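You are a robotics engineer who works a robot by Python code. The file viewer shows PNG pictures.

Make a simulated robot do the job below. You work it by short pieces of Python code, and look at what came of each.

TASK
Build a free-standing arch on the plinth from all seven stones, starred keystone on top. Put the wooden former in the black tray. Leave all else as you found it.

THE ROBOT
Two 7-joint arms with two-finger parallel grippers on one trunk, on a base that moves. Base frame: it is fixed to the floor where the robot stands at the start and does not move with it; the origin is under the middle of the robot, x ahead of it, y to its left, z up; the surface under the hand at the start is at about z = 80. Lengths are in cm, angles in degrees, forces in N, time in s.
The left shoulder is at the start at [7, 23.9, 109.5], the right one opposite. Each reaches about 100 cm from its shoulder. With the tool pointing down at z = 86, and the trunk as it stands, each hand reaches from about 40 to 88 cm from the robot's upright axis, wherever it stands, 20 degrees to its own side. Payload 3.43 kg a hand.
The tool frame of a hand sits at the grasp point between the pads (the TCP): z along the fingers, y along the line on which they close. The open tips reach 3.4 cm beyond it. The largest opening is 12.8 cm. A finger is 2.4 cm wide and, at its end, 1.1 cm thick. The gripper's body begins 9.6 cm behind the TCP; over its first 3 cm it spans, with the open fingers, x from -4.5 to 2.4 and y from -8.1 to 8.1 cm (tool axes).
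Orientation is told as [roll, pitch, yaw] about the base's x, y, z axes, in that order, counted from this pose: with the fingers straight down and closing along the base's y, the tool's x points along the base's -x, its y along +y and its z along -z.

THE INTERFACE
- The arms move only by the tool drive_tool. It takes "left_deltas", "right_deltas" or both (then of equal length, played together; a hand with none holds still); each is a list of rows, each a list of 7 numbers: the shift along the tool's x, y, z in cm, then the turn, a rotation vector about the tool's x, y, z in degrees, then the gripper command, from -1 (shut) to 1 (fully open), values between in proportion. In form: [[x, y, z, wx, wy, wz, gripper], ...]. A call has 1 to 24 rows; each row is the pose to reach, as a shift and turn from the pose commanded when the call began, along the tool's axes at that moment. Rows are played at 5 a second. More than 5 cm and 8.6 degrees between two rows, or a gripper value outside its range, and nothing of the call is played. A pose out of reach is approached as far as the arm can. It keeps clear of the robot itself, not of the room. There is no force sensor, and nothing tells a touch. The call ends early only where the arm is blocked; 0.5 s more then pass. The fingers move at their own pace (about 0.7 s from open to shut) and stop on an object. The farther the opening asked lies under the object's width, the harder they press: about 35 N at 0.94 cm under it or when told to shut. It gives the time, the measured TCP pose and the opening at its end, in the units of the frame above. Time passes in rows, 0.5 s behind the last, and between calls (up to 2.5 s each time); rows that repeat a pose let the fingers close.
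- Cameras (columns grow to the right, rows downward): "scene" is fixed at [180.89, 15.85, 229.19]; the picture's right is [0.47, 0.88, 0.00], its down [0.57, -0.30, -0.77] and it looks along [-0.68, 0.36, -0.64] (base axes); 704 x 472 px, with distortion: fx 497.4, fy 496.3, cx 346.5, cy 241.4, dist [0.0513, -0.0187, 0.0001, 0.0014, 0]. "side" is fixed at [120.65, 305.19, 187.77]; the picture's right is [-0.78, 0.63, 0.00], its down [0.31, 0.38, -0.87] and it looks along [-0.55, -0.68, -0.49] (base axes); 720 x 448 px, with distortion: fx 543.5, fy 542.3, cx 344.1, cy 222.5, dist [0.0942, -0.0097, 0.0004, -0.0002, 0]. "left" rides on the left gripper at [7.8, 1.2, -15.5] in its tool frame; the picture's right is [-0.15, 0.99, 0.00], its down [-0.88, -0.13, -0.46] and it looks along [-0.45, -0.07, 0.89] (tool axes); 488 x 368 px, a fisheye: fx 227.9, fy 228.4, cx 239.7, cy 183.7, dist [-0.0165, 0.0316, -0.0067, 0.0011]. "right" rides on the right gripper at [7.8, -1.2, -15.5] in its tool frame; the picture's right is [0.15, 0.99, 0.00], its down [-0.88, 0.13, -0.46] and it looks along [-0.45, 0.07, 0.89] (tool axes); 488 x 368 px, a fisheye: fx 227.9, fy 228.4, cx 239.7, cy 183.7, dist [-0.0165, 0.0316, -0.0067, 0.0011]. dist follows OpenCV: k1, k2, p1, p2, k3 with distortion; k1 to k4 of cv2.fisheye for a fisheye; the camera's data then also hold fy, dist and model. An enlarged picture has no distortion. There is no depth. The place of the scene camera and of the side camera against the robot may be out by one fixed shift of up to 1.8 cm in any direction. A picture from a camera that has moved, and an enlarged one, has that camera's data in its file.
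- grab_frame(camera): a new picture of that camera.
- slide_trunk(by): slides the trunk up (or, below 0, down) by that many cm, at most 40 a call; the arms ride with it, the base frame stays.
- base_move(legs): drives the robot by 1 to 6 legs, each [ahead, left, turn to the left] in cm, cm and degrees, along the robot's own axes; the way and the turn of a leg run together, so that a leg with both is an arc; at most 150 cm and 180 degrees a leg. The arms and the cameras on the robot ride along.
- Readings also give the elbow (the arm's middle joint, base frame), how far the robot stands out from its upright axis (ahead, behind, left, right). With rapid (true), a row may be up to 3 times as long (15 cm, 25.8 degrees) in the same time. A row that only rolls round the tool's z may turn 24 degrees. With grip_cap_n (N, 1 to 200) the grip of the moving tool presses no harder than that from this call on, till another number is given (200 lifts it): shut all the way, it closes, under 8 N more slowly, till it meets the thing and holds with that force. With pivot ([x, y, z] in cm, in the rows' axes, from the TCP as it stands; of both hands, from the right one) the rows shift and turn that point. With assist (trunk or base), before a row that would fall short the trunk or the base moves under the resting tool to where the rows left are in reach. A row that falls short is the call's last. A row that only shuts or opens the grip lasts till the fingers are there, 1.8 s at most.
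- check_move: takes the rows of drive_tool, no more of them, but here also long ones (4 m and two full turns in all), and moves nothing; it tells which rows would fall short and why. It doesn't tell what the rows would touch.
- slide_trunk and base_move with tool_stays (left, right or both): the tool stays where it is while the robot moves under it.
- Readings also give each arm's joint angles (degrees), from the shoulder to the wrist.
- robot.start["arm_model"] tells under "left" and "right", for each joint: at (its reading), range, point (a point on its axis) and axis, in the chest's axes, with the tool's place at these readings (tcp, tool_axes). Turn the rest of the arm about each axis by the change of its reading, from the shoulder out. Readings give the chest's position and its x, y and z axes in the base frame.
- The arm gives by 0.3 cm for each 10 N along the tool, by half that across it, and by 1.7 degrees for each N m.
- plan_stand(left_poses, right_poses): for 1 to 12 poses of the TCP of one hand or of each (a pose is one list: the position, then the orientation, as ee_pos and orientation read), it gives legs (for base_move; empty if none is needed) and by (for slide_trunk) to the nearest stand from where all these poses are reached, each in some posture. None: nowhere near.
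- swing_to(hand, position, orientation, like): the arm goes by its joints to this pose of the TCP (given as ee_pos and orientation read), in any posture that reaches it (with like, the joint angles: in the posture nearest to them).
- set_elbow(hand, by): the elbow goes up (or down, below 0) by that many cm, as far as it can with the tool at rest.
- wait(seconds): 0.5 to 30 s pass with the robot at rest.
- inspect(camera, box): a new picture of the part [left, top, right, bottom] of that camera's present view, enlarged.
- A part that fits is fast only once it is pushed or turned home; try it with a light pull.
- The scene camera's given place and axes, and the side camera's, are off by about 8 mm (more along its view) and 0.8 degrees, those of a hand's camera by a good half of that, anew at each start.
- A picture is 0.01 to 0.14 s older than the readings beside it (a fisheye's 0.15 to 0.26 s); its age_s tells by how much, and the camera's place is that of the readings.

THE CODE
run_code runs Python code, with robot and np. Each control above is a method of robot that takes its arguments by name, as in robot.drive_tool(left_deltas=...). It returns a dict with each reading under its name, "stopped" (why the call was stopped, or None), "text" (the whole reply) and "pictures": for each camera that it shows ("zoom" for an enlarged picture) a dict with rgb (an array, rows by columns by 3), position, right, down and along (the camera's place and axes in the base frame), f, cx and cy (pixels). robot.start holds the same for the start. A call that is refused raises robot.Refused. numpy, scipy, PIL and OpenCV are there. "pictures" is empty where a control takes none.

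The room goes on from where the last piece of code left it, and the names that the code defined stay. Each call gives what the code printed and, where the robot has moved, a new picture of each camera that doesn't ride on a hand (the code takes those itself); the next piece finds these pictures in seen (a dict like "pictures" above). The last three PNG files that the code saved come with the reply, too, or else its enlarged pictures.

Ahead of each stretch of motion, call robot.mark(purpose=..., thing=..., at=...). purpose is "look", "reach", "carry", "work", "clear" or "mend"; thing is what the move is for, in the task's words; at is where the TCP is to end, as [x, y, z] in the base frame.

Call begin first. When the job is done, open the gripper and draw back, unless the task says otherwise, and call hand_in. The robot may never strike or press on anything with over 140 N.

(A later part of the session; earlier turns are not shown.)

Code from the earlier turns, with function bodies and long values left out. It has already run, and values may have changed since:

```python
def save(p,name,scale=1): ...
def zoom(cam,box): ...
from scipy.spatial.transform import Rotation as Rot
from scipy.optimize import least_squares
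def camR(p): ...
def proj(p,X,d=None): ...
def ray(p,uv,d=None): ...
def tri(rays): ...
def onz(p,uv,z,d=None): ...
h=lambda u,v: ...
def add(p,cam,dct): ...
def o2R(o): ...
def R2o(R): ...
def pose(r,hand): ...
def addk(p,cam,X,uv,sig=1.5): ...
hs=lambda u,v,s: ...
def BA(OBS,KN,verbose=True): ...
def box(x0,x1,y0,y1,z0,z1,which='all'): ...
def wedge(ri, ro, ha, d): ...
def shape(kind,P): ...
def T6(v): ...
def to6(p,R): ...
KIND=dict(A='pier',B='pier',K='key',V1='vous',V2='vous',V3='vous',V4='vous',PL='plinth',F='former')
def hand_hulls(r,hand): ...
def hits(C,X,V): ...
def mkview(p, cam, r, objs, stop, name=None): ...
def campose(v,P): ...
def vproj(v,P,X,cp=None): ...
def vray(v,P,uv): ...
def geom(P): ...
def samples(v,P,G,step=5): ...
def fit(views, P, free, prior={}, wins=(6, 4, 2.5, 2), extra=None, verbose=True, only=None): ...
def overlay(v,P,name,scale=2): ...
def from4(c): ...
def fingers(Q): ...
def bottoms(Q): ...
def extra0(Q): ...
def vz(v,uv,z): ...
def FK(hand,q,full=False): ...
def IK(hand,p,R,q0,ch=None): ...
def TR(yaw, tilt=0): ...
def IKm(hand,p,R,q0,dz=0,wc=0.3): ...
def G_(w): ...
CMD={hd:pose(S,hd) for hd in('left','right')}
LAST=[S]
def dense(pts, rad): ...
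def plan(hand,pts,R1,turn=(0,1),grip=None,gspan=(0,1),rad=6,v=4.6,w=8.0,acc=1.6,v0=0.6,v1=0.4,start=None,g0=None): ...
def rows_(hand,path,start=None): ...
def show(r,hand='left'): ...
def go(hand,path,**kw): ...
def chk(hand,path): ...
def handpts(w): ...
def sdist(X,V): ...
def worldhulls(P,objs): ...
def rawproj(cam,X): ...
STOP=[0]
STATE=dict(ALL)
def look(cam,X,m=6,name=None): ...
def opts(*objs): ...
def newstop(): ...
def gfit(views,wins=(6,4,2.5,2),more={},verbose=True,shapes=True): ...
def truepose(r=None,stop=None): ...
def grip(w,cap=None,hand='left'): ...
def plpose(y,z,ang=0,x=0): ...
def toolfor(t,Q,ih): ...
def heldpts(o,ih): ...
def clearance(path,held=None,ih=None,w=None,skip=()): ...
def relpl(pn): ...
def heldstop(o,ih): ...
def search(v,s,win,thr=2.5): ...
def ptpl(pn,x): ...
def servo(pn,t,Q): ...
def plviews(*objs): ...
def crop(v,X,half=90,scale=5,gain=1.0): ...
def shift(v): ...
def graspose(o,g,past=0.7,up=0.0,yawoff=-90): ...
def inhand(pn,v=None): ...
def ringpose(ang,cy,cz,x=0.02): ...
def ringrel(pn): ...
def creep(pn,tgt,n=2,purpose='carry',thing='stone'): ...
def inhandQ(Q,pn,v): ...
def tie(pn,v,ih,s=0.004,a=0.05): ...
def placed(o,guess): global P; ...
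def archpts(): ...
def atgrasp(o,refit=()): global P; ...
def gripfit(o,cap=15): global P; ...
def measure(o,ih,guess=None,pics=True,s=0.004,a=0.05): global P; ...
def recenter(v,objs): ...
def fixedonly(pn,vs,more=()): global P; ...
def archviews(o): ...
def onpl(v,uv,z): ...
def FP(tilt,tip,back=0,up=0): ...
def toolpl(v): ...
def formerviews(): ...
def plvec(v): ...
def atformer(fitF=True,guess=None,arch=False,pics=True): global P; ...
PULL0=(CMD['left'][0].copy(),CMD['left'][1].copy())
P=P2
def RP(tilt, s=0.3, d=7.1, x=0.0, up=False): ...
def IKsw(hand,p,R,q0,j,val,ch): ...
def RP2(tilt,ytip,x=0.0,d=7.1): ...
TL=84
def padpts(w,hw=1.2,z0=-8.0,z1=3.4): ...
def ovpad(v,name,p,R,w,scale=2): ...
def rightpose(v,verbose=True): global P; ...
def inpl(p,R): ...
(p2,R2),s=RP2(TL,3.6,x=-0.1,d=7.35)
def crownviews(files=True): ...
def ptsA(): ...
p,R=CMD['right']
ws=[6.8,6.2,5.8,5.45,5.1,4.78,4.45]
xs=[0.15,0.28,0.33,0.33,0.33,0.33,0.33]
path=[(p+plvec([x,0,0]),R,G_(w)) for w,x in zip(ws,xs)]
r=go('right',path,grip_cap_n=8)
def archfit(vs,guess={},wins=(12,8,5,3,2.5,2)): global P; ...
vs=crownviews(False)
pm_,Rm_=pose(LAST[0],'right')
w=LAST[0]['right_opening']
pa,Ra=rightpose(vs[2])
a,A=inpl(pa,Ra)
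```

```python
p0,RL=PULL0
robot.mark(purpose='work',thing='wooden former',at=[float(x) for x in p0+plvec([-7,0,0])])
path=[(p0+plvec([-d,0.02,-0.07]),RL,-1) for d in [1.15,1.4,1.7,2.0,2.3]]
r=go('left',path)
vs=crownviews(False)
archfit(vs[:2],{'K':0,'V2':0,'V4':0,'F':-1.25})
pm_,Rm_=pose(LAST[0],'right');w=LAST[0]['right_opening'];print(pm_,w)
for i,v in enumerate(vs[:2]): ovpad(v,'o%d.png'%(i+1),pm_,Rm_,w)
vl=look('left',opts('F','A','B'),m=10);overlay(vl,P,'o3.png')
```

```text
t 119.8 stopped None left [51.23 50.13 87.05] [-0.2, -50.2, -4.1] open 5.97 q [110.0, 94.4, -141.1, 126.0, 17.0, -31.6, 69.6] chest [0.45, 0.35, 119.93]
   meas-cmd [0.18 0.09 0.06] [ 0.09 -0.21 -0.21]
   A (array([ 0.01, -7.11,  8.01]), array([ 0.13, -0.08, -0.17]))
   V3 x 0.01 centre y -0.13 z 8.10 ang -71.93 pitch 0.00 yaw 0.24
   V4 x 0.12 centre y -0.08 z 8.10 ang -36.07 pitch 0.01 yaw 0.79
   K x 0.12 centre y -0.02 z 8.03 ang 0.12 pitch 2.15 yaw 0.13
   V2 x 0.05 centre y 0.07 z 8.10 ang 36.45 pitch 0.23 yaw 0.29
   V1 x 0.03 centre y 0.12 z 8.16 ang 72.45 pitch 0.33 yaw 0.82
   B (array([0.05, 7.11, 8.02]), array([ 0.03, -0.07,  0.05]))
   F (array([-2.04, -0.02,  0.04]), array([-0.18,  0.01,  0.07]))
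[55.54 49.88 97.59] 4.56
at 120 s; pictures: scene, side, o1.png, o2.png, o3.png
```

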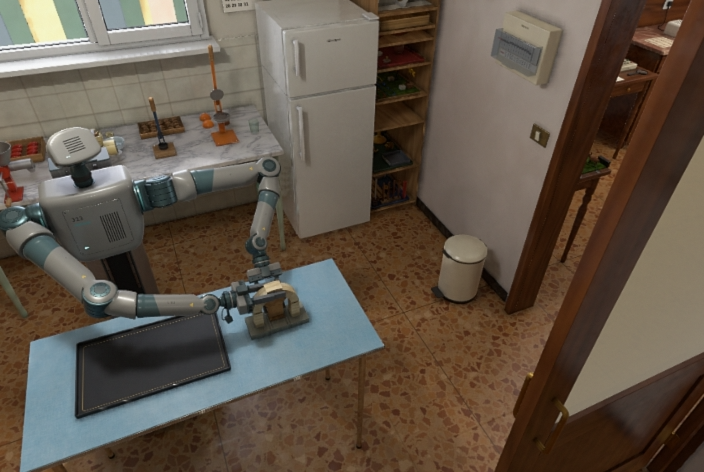

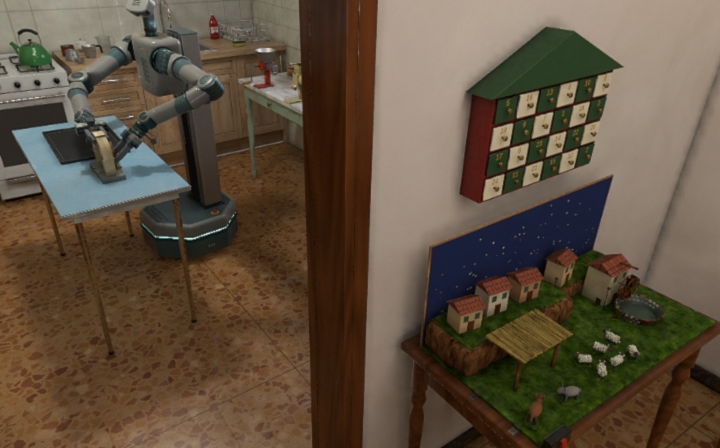

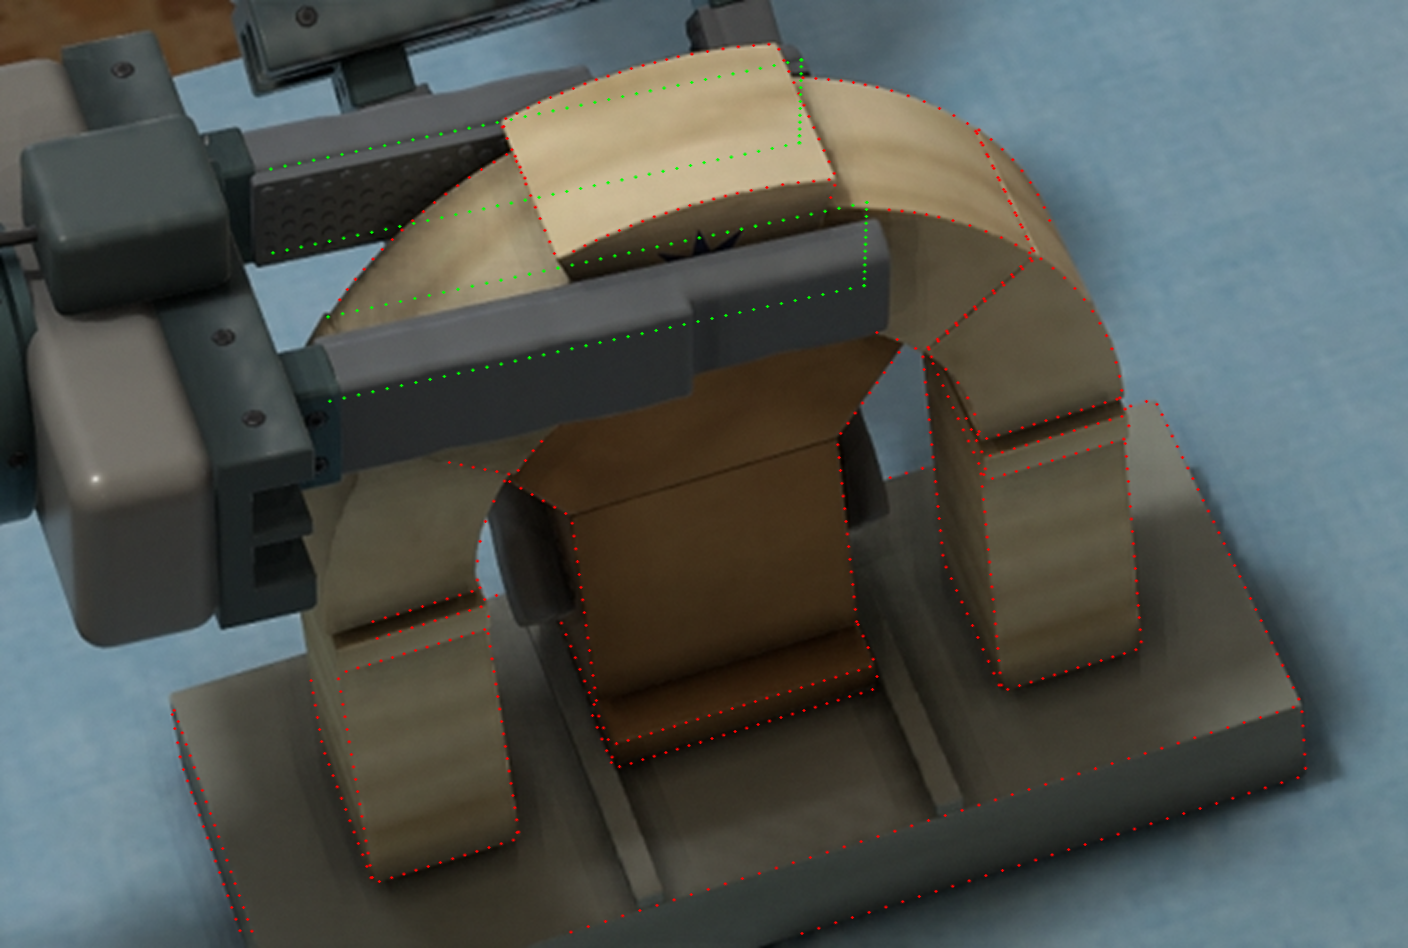

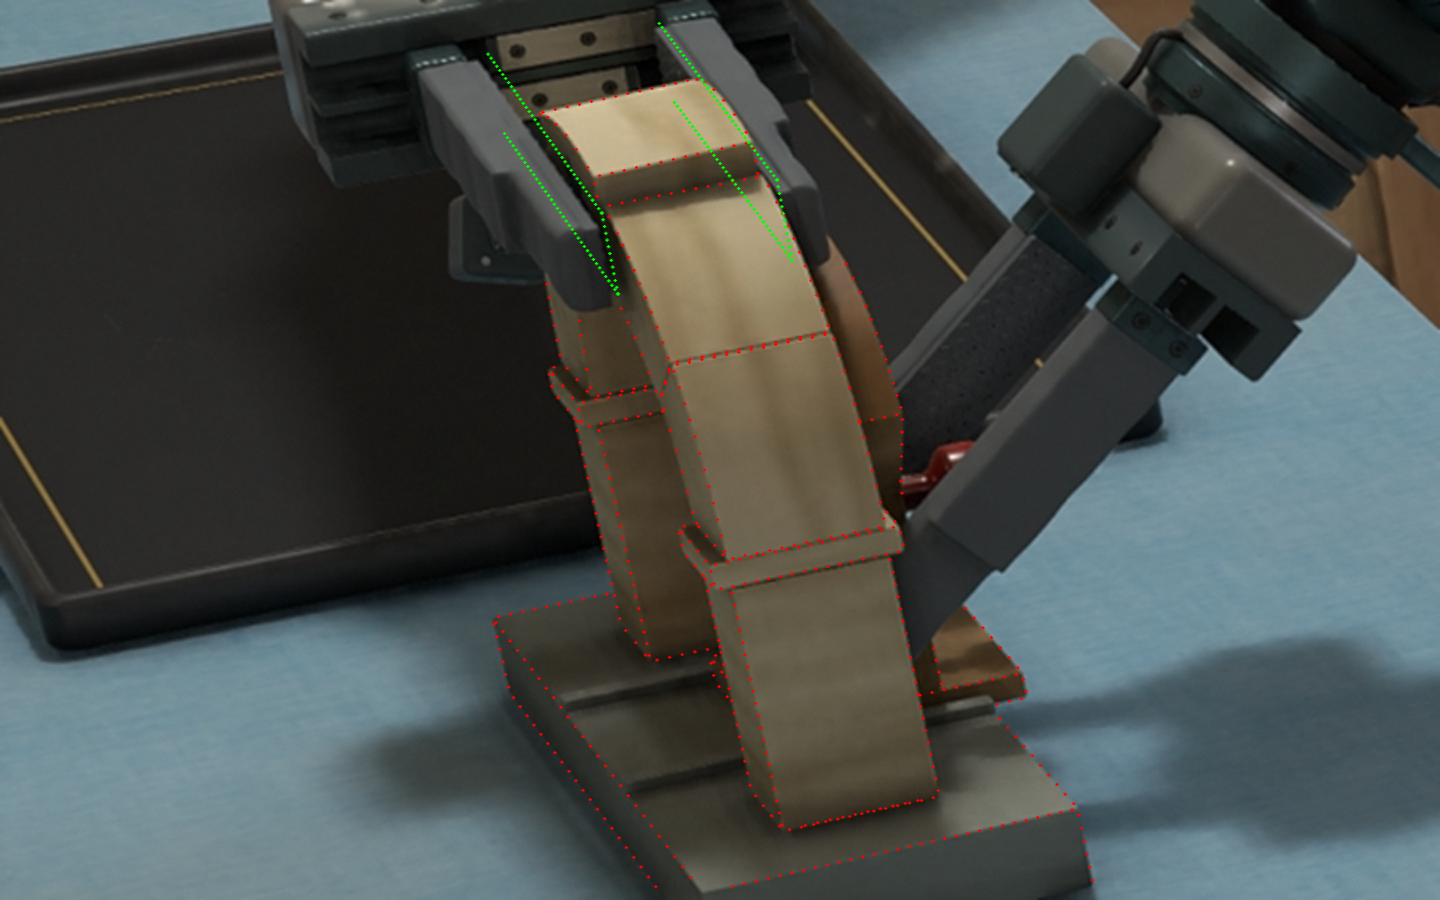

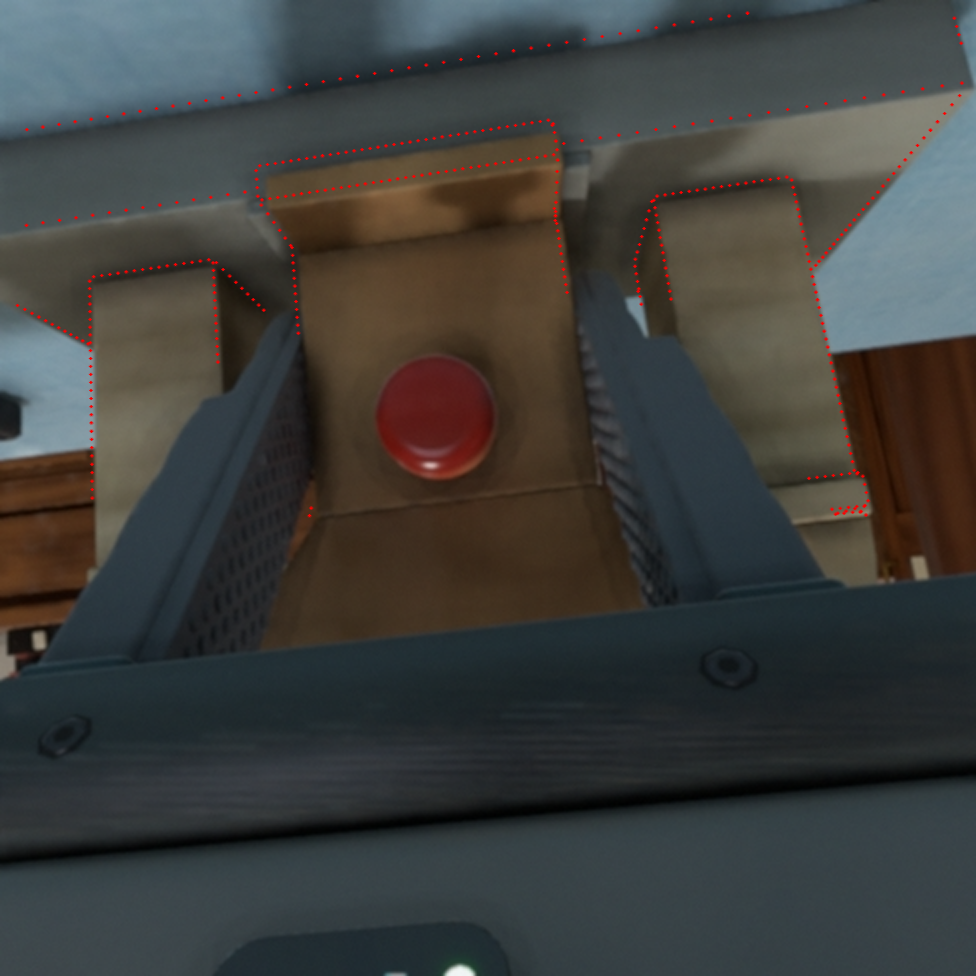

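```python
path=[(p0+plvec([-d,0.02,-0.07]),RL,-1) for d in [2.5,2.75,3.05,3.35,3.6]]
r=go('left',path)
vs=crownviews(False)
archfit(vs[:2],{'K':0,'V2':0,'V4':0,'F':-1.3})
pm_,Rm_=pose(LAST[0],'right');w=LAST[0]['right_opening'];print(pm_,w)
for i,v in enumerate(vs[:2]): ovpad(v,'o%d.png'%(i+1),pm_,Rm_,w)
```

```text
t 121.2 stopped None left [49.98 50.17 87.06] [-0.1, -50.2, -4.1] open 5.97 q [99.0, 95.7, -131.3, 127.3, 15.1, -31.2, 70.9] chest [0.4, 0.44, 120.03]
   meas-cmd [0.23 0.04 0.07] [ 0.15 -0.21 -0.13]
   A (array([ 0.02, -7.1 ,  8.01]), array([ 0.05, -0.09, -0.32]))
   V3 x 0.00 centre y -0.17 z 8.09 ang -71.95 pitch 0.06 yaw 0.06
   V4 x 0.12 centre y -0.10 z 8.09 ang -35.82 pitch 0.19 yaw 0.73
   K x 0.12 centre y 0.01 z 7.93 ang 0.18 pitch 3.91 yaw -0.05
   V2 x 0.02 centre y 0.14 z 8.07 ang 36.34 pitch 0.22 yaw 0.79
   V1 x 0.00 centre y 0.20 z 8.14 ang 72.43 pitch 0.21 yaw 1.23
   B (array([0.04, 7.11, 8.02]), array([-0.05, -0.06,  0.06]))
   F (array([-3.41, -0.03,  0.04]), array([-0.6 ,  0.06,  0.42]))
[55.52 49.89 97.57] 4.56
at 121 s; pictures: scene, side, o1.png, o2.png
```

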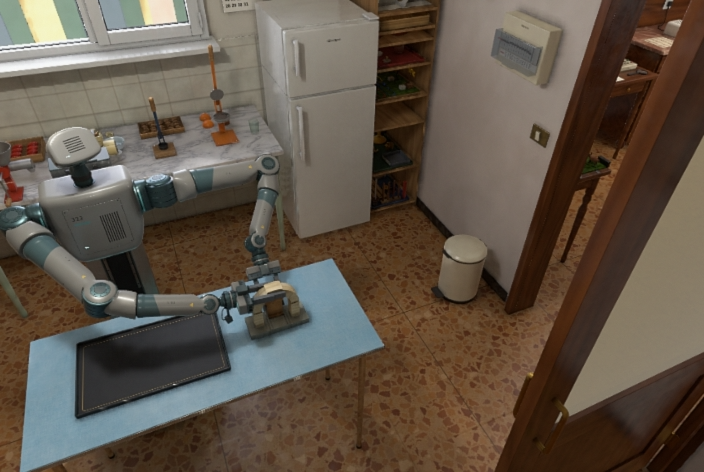

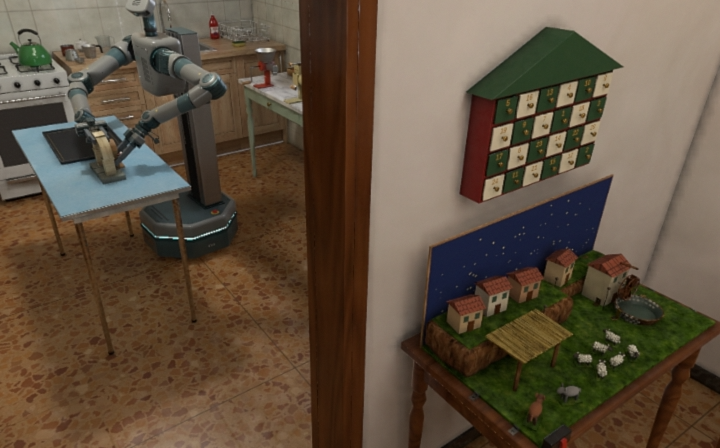

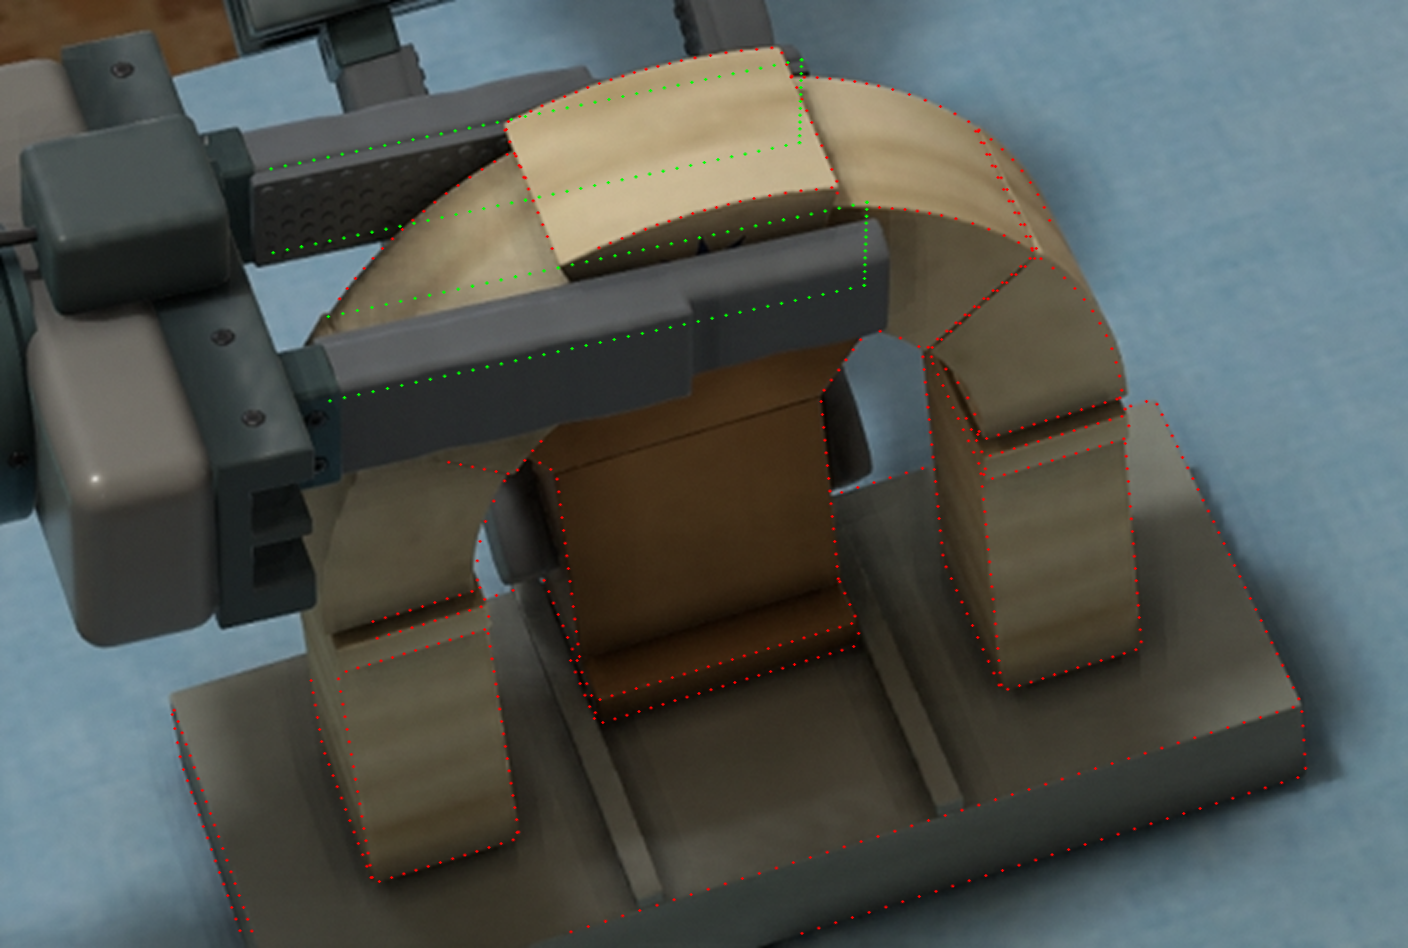

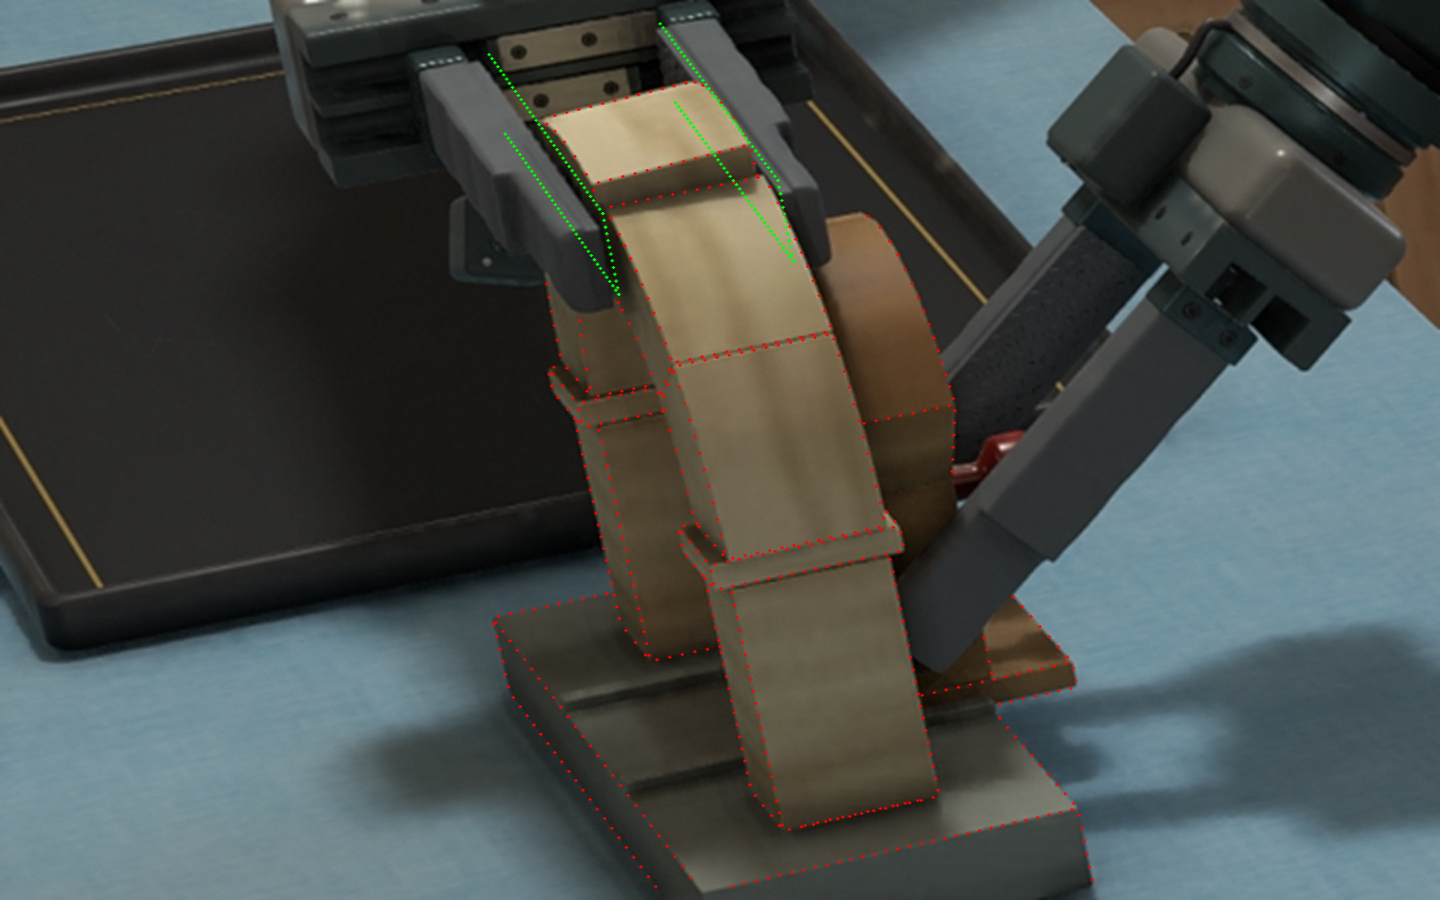

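```python
path=[(p0+plvec([-d,y,-0.07]),RL,-1) for d,y in [(3.75,-0.02),(3.95,-0.05),(4.15,-0.05),(4.4,-0.05),(4.8,-0.05),(5.3,-0.05)]]
r=go('left',path)
vs=crownviews(False)
archfit(vs[:2],{'K':0,'V2':0,'V4':0,'V1':0,'V3':0,'F':-1.7})
pm_,Rm_=pose(LAST[0],'right');w=LAST[0]['right_opening'];print(pm_,w)
for i,v in enumerate(vs[:2]): ovpad(v,'o%d.png'%(i+1),pm_,Rm_,w)
```

```text
t 122.8 stopped None left [48.11 50.28 86.97] [-0.1, -50.6, -4.1] open 5.97 q [94.4, 98.0, -128.0, 129.1, 12.5, -30.7, 71.9] chest [0.31, 0.43, 119.86]
   meas-cmd [ 0.06  0.1  -0.02] [ 0.12 -0.61 -0.13]
   A (array([-0.02, -7.14,  8.02]), array([ 0.16,  0.  , -0.17]))
   V3 x -0.12 centre y -0.32 z 8.20 ang -71.91 pitch 0.03 yaw 0.51
   V4 x 0.15 centre y -0.14 z 8.06 ang -35.81 pitch 0.23 yaw 0.72
   K x 0.40 centre y 0.36 z 8.00 ang 0.32 pitch 3.56 yaw 0.71
   V2 x 0.13 centre y 0.90 z 8.08 ang 36.25 pitch 0.51 yaw 1.09
   V1 x -0.09 centre y 0.52 z 7.90 ang 72.07 pitch 0.14 yaw 0.03
   B (array([0.06, 7.16, 8.02]), array([ 0.11, -0.03,  0.54]))
   F (array([-5.26, -0.11,  0.07]), array([-0.62,  0.11,  0.72]))
[55.51 49.89 97.57] 4.52
at 123 s; pictures: scene, side, o1.png, o2.png
```

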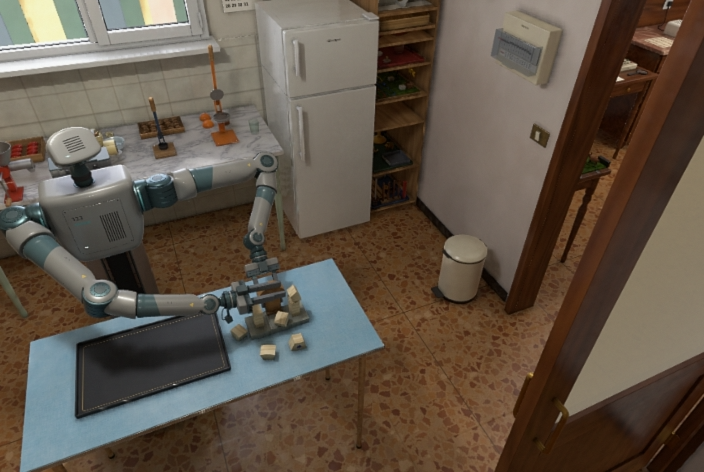

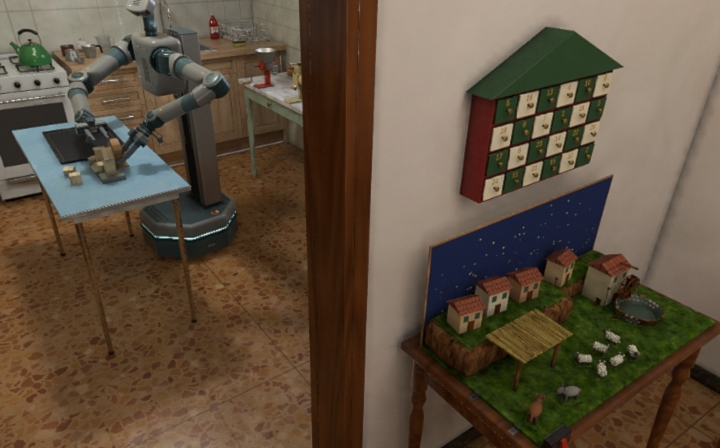

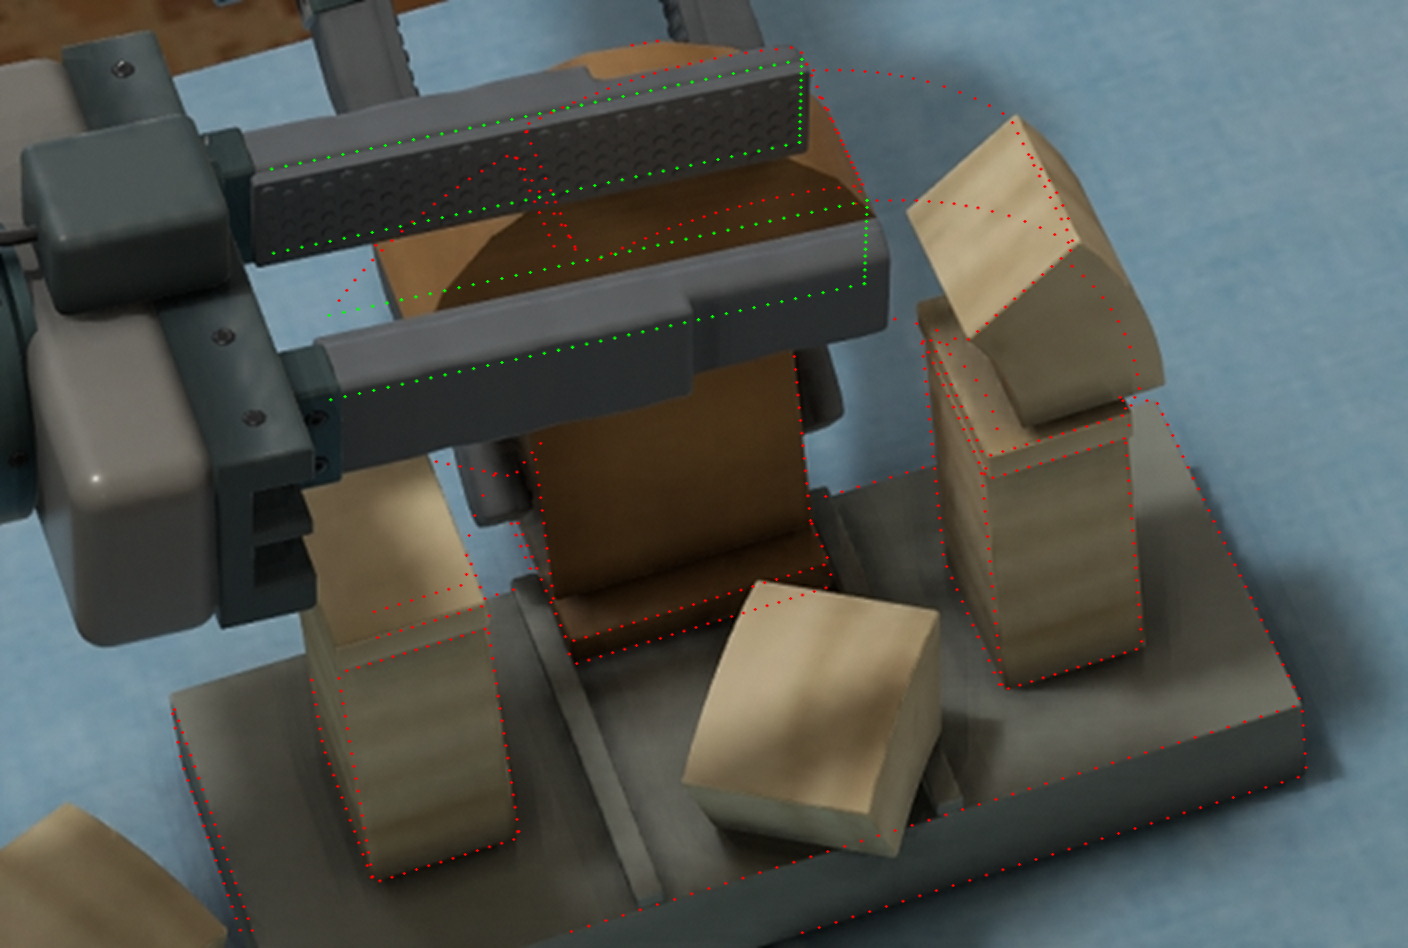

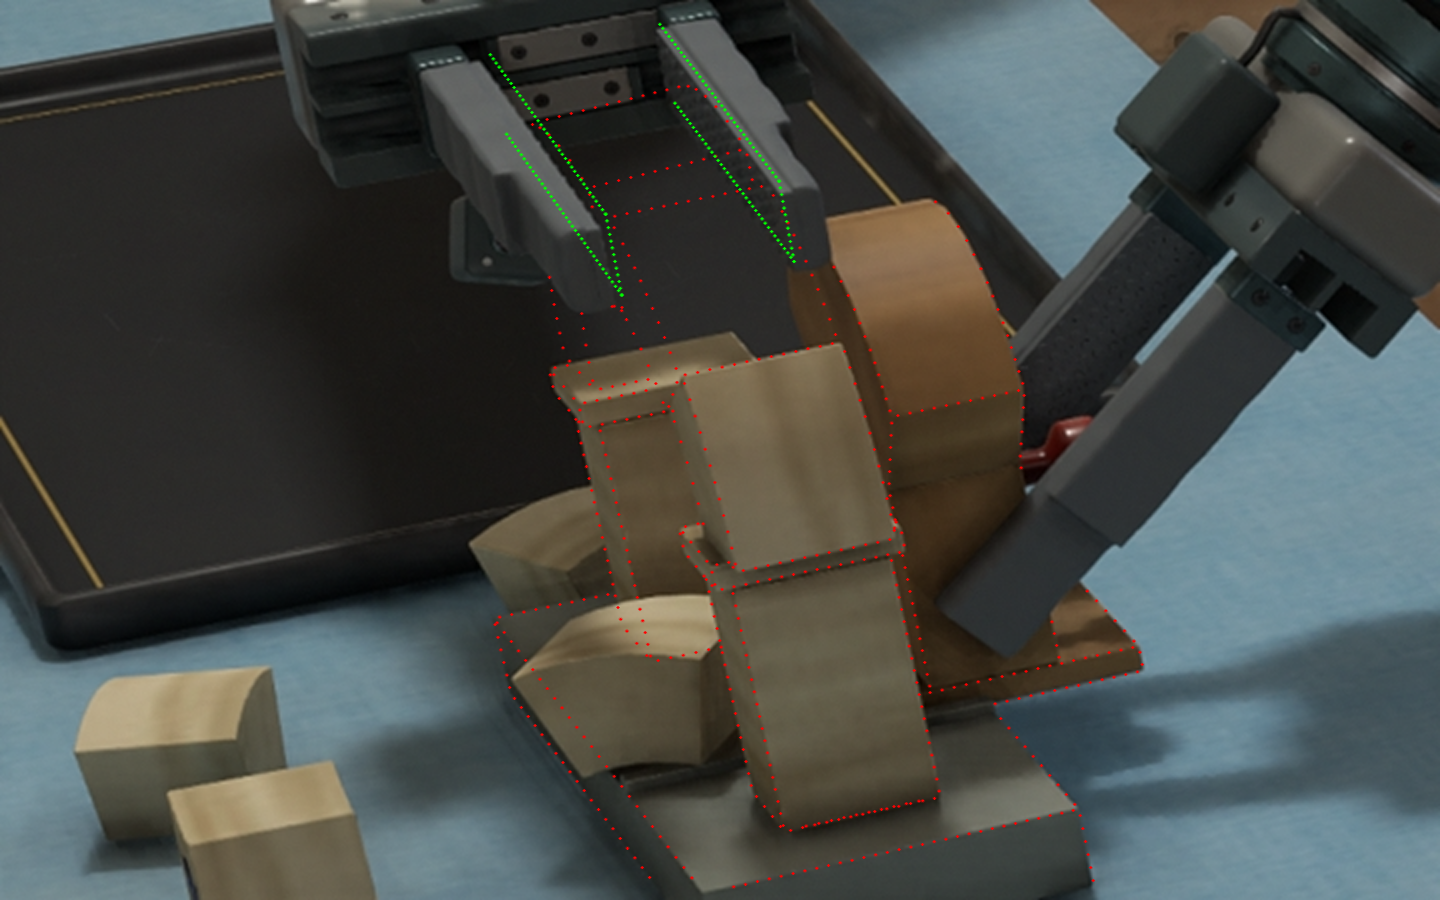

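```python
import linecache
for k in P:
    if k[0] in 'VK' and len(P[k])==6:
        try:
            a,e=relpl(k)
            if a[2]>7: print(k,ringrel(k))
        except Exception as ex: pass
X=np.array([plpose(y,z,0,x)[0] for x in(-8,24) for y in(-20,14) for z in(-2.3,8)])
v1=look('scene',X,m=2);v2=look('side',X,m=2)
save(v1['p'],'o1.png',2);save(v2['p'],'o2.png',2)
pr=robot.grab_frame(camera='right')['pictures']['right'];save(pr,'o3.png',2)
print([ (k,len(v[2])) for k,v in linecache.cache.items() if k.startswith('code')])
```

```text
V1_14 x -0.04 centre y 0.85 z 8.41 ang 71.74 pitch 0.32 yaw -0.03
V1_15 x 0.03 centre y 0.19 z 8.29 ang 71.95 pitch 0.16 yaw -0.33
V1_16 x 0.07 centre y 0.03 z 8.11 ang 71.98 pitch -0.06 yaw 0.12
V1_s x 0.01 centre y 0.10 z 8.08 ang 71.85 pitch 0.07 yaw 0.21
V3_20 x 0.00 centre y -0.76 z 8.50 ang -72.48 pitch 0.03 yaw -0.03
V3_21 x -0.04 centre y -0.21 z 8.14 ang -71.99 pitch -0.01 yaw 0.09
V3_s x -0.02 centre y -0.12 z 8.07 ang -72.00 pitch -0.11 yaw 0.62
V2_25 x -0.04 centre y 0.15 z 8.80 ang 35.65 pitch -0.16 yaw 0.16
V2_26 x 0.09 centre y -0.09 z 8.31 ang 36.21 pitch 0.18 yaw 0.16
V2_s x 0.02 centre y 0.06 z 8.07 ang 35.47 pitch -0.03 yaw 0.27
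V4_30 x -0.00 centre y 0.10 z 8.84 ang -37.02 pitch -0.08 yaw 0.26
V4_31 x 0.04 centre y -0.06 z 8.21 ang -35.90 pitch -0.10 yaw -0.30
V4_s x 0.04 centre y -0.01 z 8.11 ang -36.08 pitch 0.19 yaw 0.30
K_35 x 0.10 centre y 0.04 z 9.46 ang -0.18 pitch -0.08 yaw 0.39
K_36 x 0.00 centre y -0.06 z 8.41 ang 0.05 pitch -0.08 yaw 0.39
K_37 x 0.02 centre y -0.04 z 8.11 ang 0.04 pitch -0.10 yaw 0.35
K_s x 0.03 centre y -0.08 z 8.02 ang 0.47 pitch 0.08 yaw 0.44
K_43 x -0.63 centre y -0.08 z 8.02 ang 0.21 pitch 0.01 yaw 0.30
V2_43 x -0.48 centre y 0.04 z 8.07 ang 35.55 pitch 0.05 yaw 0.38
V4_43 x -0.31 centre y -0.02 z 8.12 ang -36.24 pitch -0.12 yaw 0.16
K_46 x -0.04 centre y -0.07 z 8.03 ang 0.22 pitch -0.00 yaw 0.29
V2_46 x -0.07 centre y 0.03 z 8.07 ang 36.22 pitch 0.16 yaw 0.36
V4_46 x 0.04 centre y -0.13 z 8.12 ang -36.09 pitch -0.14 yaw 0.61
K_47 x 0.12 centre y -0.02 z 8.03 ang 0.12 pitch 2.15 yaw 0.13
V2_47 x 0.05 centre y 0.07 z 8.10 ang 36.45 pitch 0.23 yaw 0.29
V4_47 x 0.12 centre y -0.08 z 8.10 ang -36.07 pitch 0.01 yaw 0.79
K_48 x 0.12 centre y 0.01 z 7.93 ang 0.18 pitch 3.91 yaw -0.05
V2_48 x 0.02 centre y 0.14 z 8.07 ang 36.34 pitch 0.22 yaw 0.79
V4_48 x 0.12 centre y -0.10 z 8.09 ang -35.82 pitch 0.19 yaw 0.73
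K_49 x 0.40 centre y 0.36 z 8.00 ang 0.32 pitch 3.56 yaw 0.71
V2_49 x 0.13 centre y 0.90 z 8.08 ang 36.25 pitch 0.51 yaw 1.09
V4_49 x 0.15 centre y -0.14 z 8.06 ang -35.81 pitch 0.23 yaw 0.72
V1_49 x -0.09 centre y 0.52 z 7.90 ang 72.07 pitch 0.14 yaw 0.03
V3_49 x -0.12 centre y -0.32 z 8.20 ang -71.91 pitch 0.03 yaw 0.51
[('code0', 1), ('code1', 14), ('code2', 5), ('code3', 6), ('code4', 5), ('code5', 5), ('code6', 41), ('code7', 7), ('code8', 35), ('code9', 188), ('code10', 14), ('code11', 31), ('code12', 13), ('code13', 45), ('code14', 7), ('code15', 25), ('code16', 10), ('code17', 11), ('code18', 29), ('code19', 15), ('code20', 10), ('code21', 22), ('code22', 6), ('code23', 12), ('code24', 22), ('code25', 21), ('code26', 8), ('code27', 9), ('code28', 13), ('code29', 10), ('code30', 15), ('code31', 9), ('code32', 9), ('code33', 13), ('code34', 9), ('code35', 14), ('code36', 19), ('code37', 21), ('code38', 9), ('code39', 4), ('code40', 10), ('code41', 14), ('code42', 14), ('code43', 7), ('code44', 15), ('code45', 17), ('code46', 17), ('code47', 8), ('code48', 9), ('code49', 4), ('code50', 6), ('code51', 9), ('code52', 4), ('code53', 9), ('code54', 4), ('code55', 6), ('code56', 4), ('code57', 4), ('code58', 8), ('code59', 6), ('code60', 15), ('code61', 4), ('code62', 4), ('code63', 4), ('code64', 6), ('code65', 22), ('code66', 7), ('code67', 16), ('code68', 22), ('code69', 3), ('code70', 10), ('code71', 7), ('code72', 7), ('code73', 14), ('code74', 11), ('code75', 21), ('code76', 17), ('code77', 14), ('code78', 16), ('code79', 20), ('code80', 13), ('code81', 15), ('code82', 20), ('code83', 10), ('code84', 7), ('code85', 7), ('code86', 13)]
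at 123 s; pictures: o1.png, o2.png, o3.png
```

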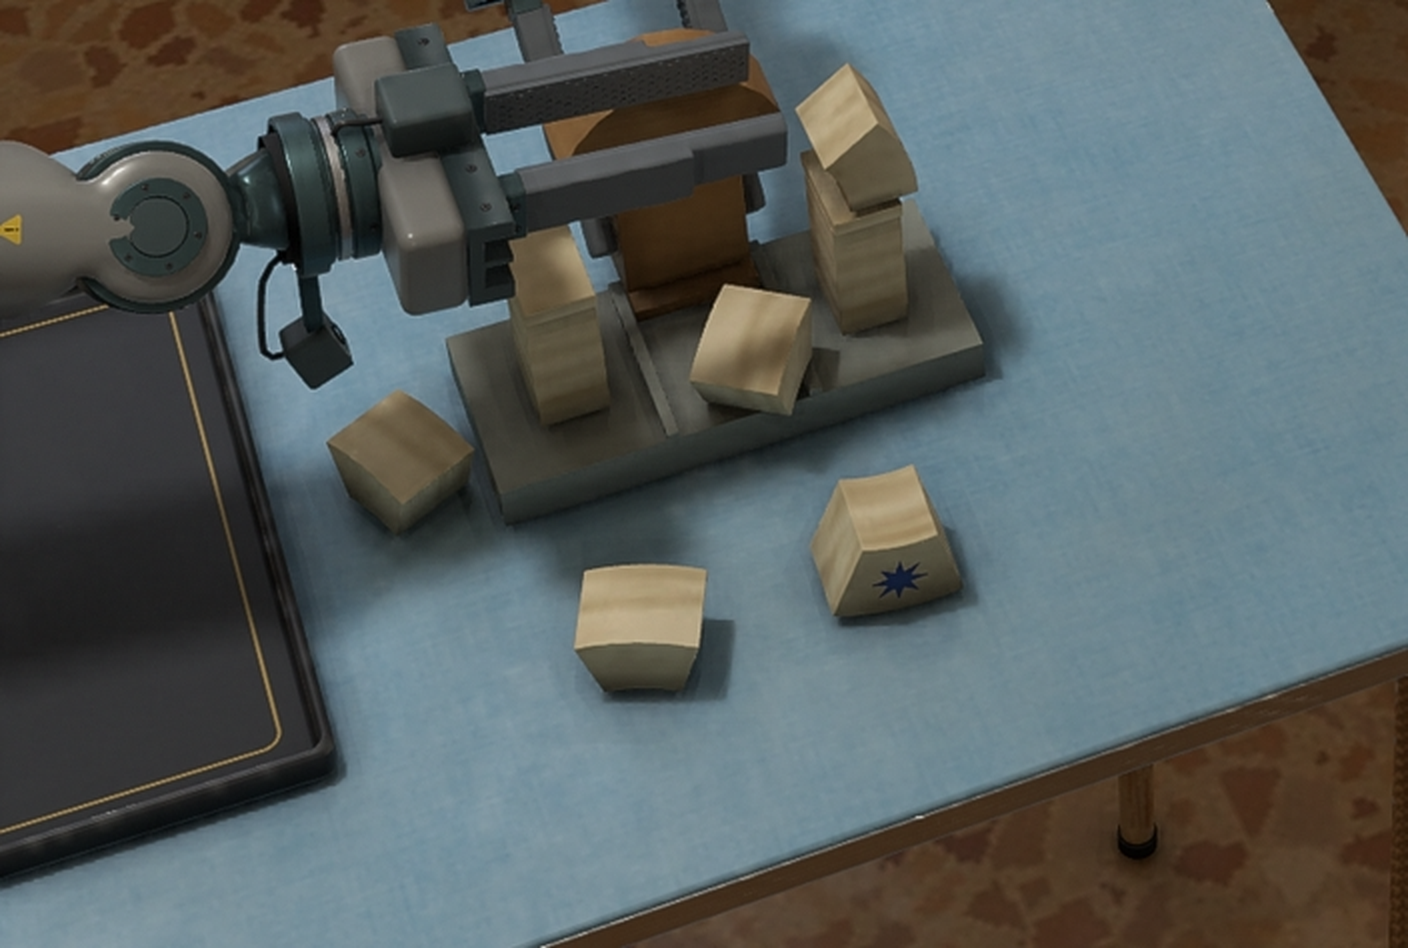

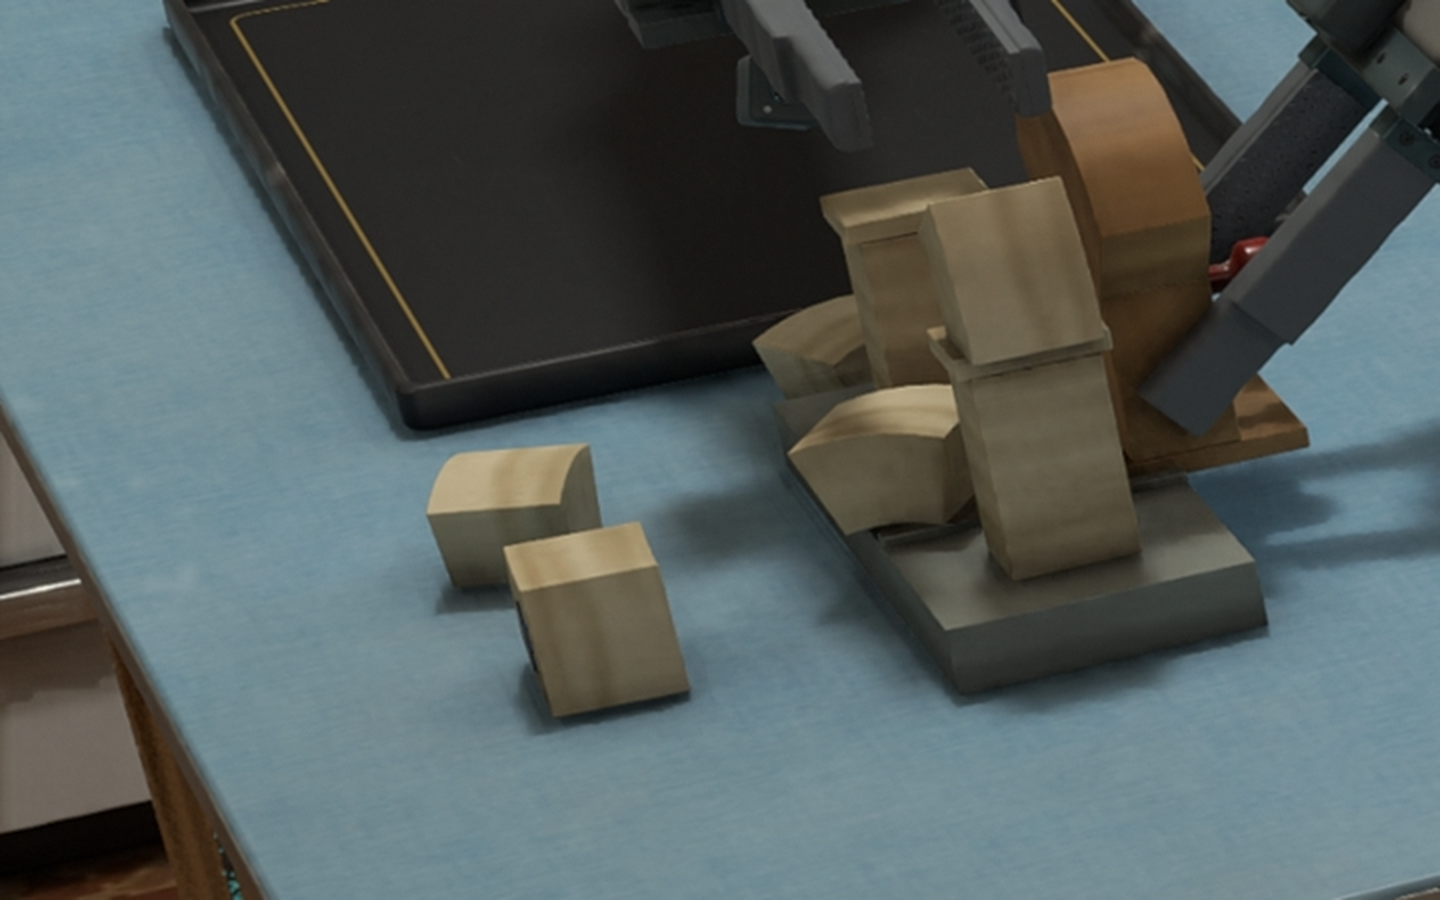

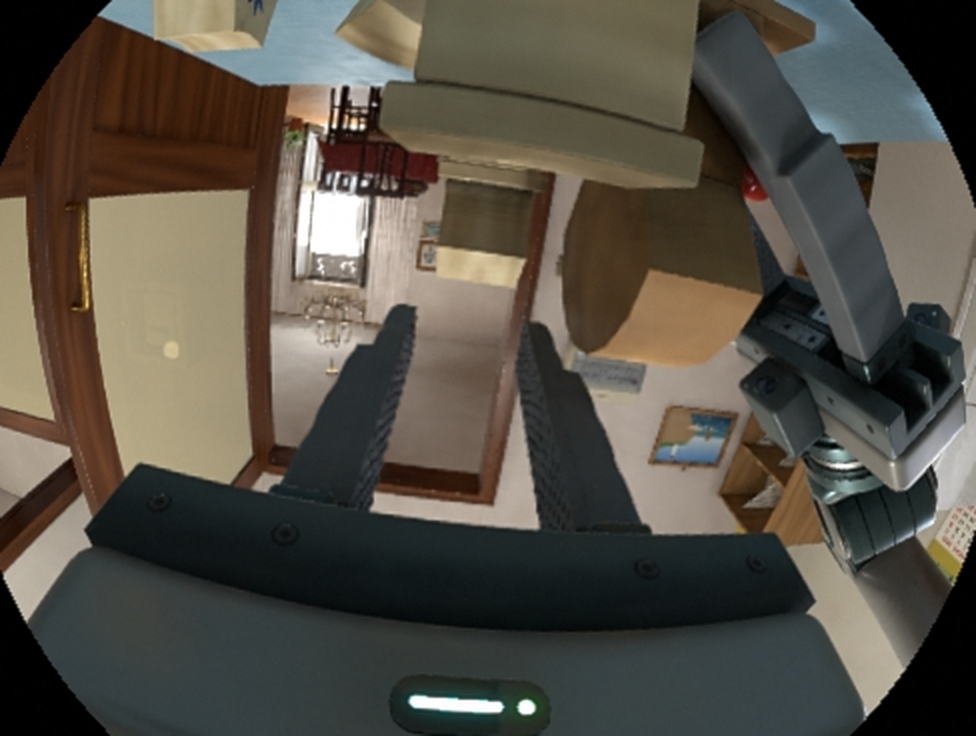

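```python
def pnp(o,obs,guess):
    # obs: list of (view, px(2x), local point)
    def f(x):
        t,Q=T6(x);return np.concatenate([vproj(v,P,(t+Q@np.array(X))[None])[0]-(np.array(u)+.5)/2+.5 for v,u,X in obs])
    s=least_squares(f,guess);return s.x,np.abs(s.fun).max()
def corner(kind,sx,sy,outer):
    ri,ro,ha,d=P['sv' if kind=='v' else 'sk'];r=ro if outer else ri
    return [sx*d/2,sy*r*np.sin(np.radians(ha)),r*np.cos(np.radians(ha))-7.16]
def onz(v,u,z):
    C,d=vray(v,P,(np.array(u)+.5)/2-.5);return C+d*(z-C[2])/d[2]
for nm,pts,z in [('V3',[(401,390),(473,451),(403,503),(327,443)],82.76),('V4',[(583,569),(707,569),(700,646),(575,650)],82.76),('V2',[(725,285),(811,298),(775,395),(691,374)],85.2),('K',[(840,480),(914,465),(936,535),(862,552)],84.2)]:
    W=np.array([onz(v1,u,z) for u in pts]);e=np.roll(W,-1,0)-W
    print(nm,W.mean(0),np.linalg.norm(e,axis=1),np.degrees(np.arctan2(e[:,1],e[:,0])))
```

```text
V3 [55.62 34.8  82.76] [5.22 3.99 5.24 4.21] [  20.11  -68.84 -157.53  110.85]
V4 [69.01 41.35 82.76] [5.43 4.14 5.36 4.35] [  63.24  -25.   -114.52  155.94]
V2 [58.75 50.62 85.2 ] [4.11 5.9  4.09 5.45] [  52.1   -37.78 -134.24  142.7 ]
K [69.85 52.67 84.2 ] [3.33 4.1  3.3  4.19] [  78.     -9.46 -100.39  170.94]
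at 123 s; pictures: none, as the robot has not moved
```

```python
k=newstop()
P['V3_f']=np.array([55.62,34.8,79.7+1.96,0,0,-69.]);P['V4_f']=np.array([69.01,41.35,79.7+1.96,0,0,-24.5]);P['K_f']=np.array([69.85,52.67,79.7+2.61,180,0,-9.3])
x,e=pnp('V2',[(v1,(725,285),corner('v',-1,1,1)),(v1,(811,298),corner('v',1,1,1)),(v1,(775,395),corner('v',1,-1,1)),(v1,(691,374),corner('v',-1,-1,1)),(v1,(792,414),corner('v',1,-1,0)),(v1,(705,402),corner('v',-1,-1,0)),(v2,(789,455),corner('v',1,-1,1)),(v2,(847,533),corner('v',1,-1,0)),(v2,(944,521),corner('v',1,1,0))],np.array([58.7,50.6,84.2,0,0,49]))
print(x,e);P['V2_f']=x
P['V1_f']=to6(*ringpose(72,0.9,8.08,-0.05))
for o in('V1','V2','V3','V4','K'): STATE[o]=o+'_f'
X=opts('V1','V2','V3','V4','K','A','B')
va=[look('scene',opts('V3','A'),m=4),look('scene',opts('V2','V1','B'),m=4),look('scene',opts('V4','K','V2'),m=4),look('side',opts('V4','K','V2','V3'),m=4),look('side',opts('V1','V2','A','B'),m=4)]
qs=['V1','V2','V3','V4','K']
P=fit(va,P,{STATE[q]:range(6) for q in qs},{STATE[q]:(P[STATE[q]].copy(),[1,1,.3,5,5,5]) for q in qs},wins=(16,12,8,5,3,2.5,2))
for q in qs: print(q,relpl(STATE[q]))
print(ringrel('V1_f'))
overlay(va[2],P,'o1.png');overlay(va[3],P,'o2.png');overlay(va[0],P,'o3.png')
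```

```text
[58.83 50.66 84.3   6.92 -0.63 50.64] 2.4529476015794387
scene50  A:124/1.21 V2:62/0.20 V3:137/0.29 V4:26/0.10 PL:147/0.34 F:97/0.90
scene50  A:122/0.84 B:166/1.12 V1:109/0.24 V2:129/0.21 PL:117/0.24 F:134/0.61
scene50  A:97/1.00 B:54/1.35 K:142/0.18 V2:111/0.17 V3:45/0.26 V4:106/0.19 PL:207/0.41 F:73/0.92
side50  A:54/1.20 B:175/0.63 K:132/0.24 V1:72/0.21 V2:106/0.23 V3:48/0.33 V4:98/0.25 PL:171/0.37 F:32/0.60
side50  A:109/0.69 B:171/0.99 K:66/0.22 V1:110/0.32 V2:100/0.26 V3:48/0.26 V4:42/0.29 PL:195/0.56 F:158/0.85
V1_f [ 56.    57.68  92.32 -72.01   0.08  -3.39] +- [0.01 0.01 0.01 0.35 0.22 0.28]
V2_f [58.88 50.62 84.28  6.71 -0.05 50.89] +- [0.01 0.01 0.01 0.19 0.18 0.18]
V3_f [ 55.56  34.79  81.69  -0.47   0.05 -68.32] +- [0.01 0.01 0.01 0.3  0.3  0.28]
V4_f [ 69.11  41.31  81.77   0.52   0.2  -26.16] +- [0.01 0.01 0.01 0.19 0.24 0.22]
K_f [ 69.77  52.56  82.31 175.67  -0.11  -7.82] +- [0.01 0.01 0.01 0.17 0.19 0.15]
V1 (array([-0.  ,  7.88, 10.3 ]), array([-72.01,   0.08,   0.65]))
V2 (array([3.36, 1.03, 2.25]), array([ 6.71, -0.05, 54.93]))
V3 (array([  1.17, -15.  ,  -0.34]), array([ -0.47,   0.05, -64.27]))
V4 (array([14.22, -7.53, -0.26]), array([  0.52,   0.2 , -22.12]))
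K (array([14.1 ,  3.74,  0.28]), array([175.67,  -0.11,  -3.77]))
x -0.00 centre y 1.07 z 8.08 ang 72.01 pitch 0.08 yaw 0.65
at 123 s; pictures: o1.png, o2.png, o3.png
```

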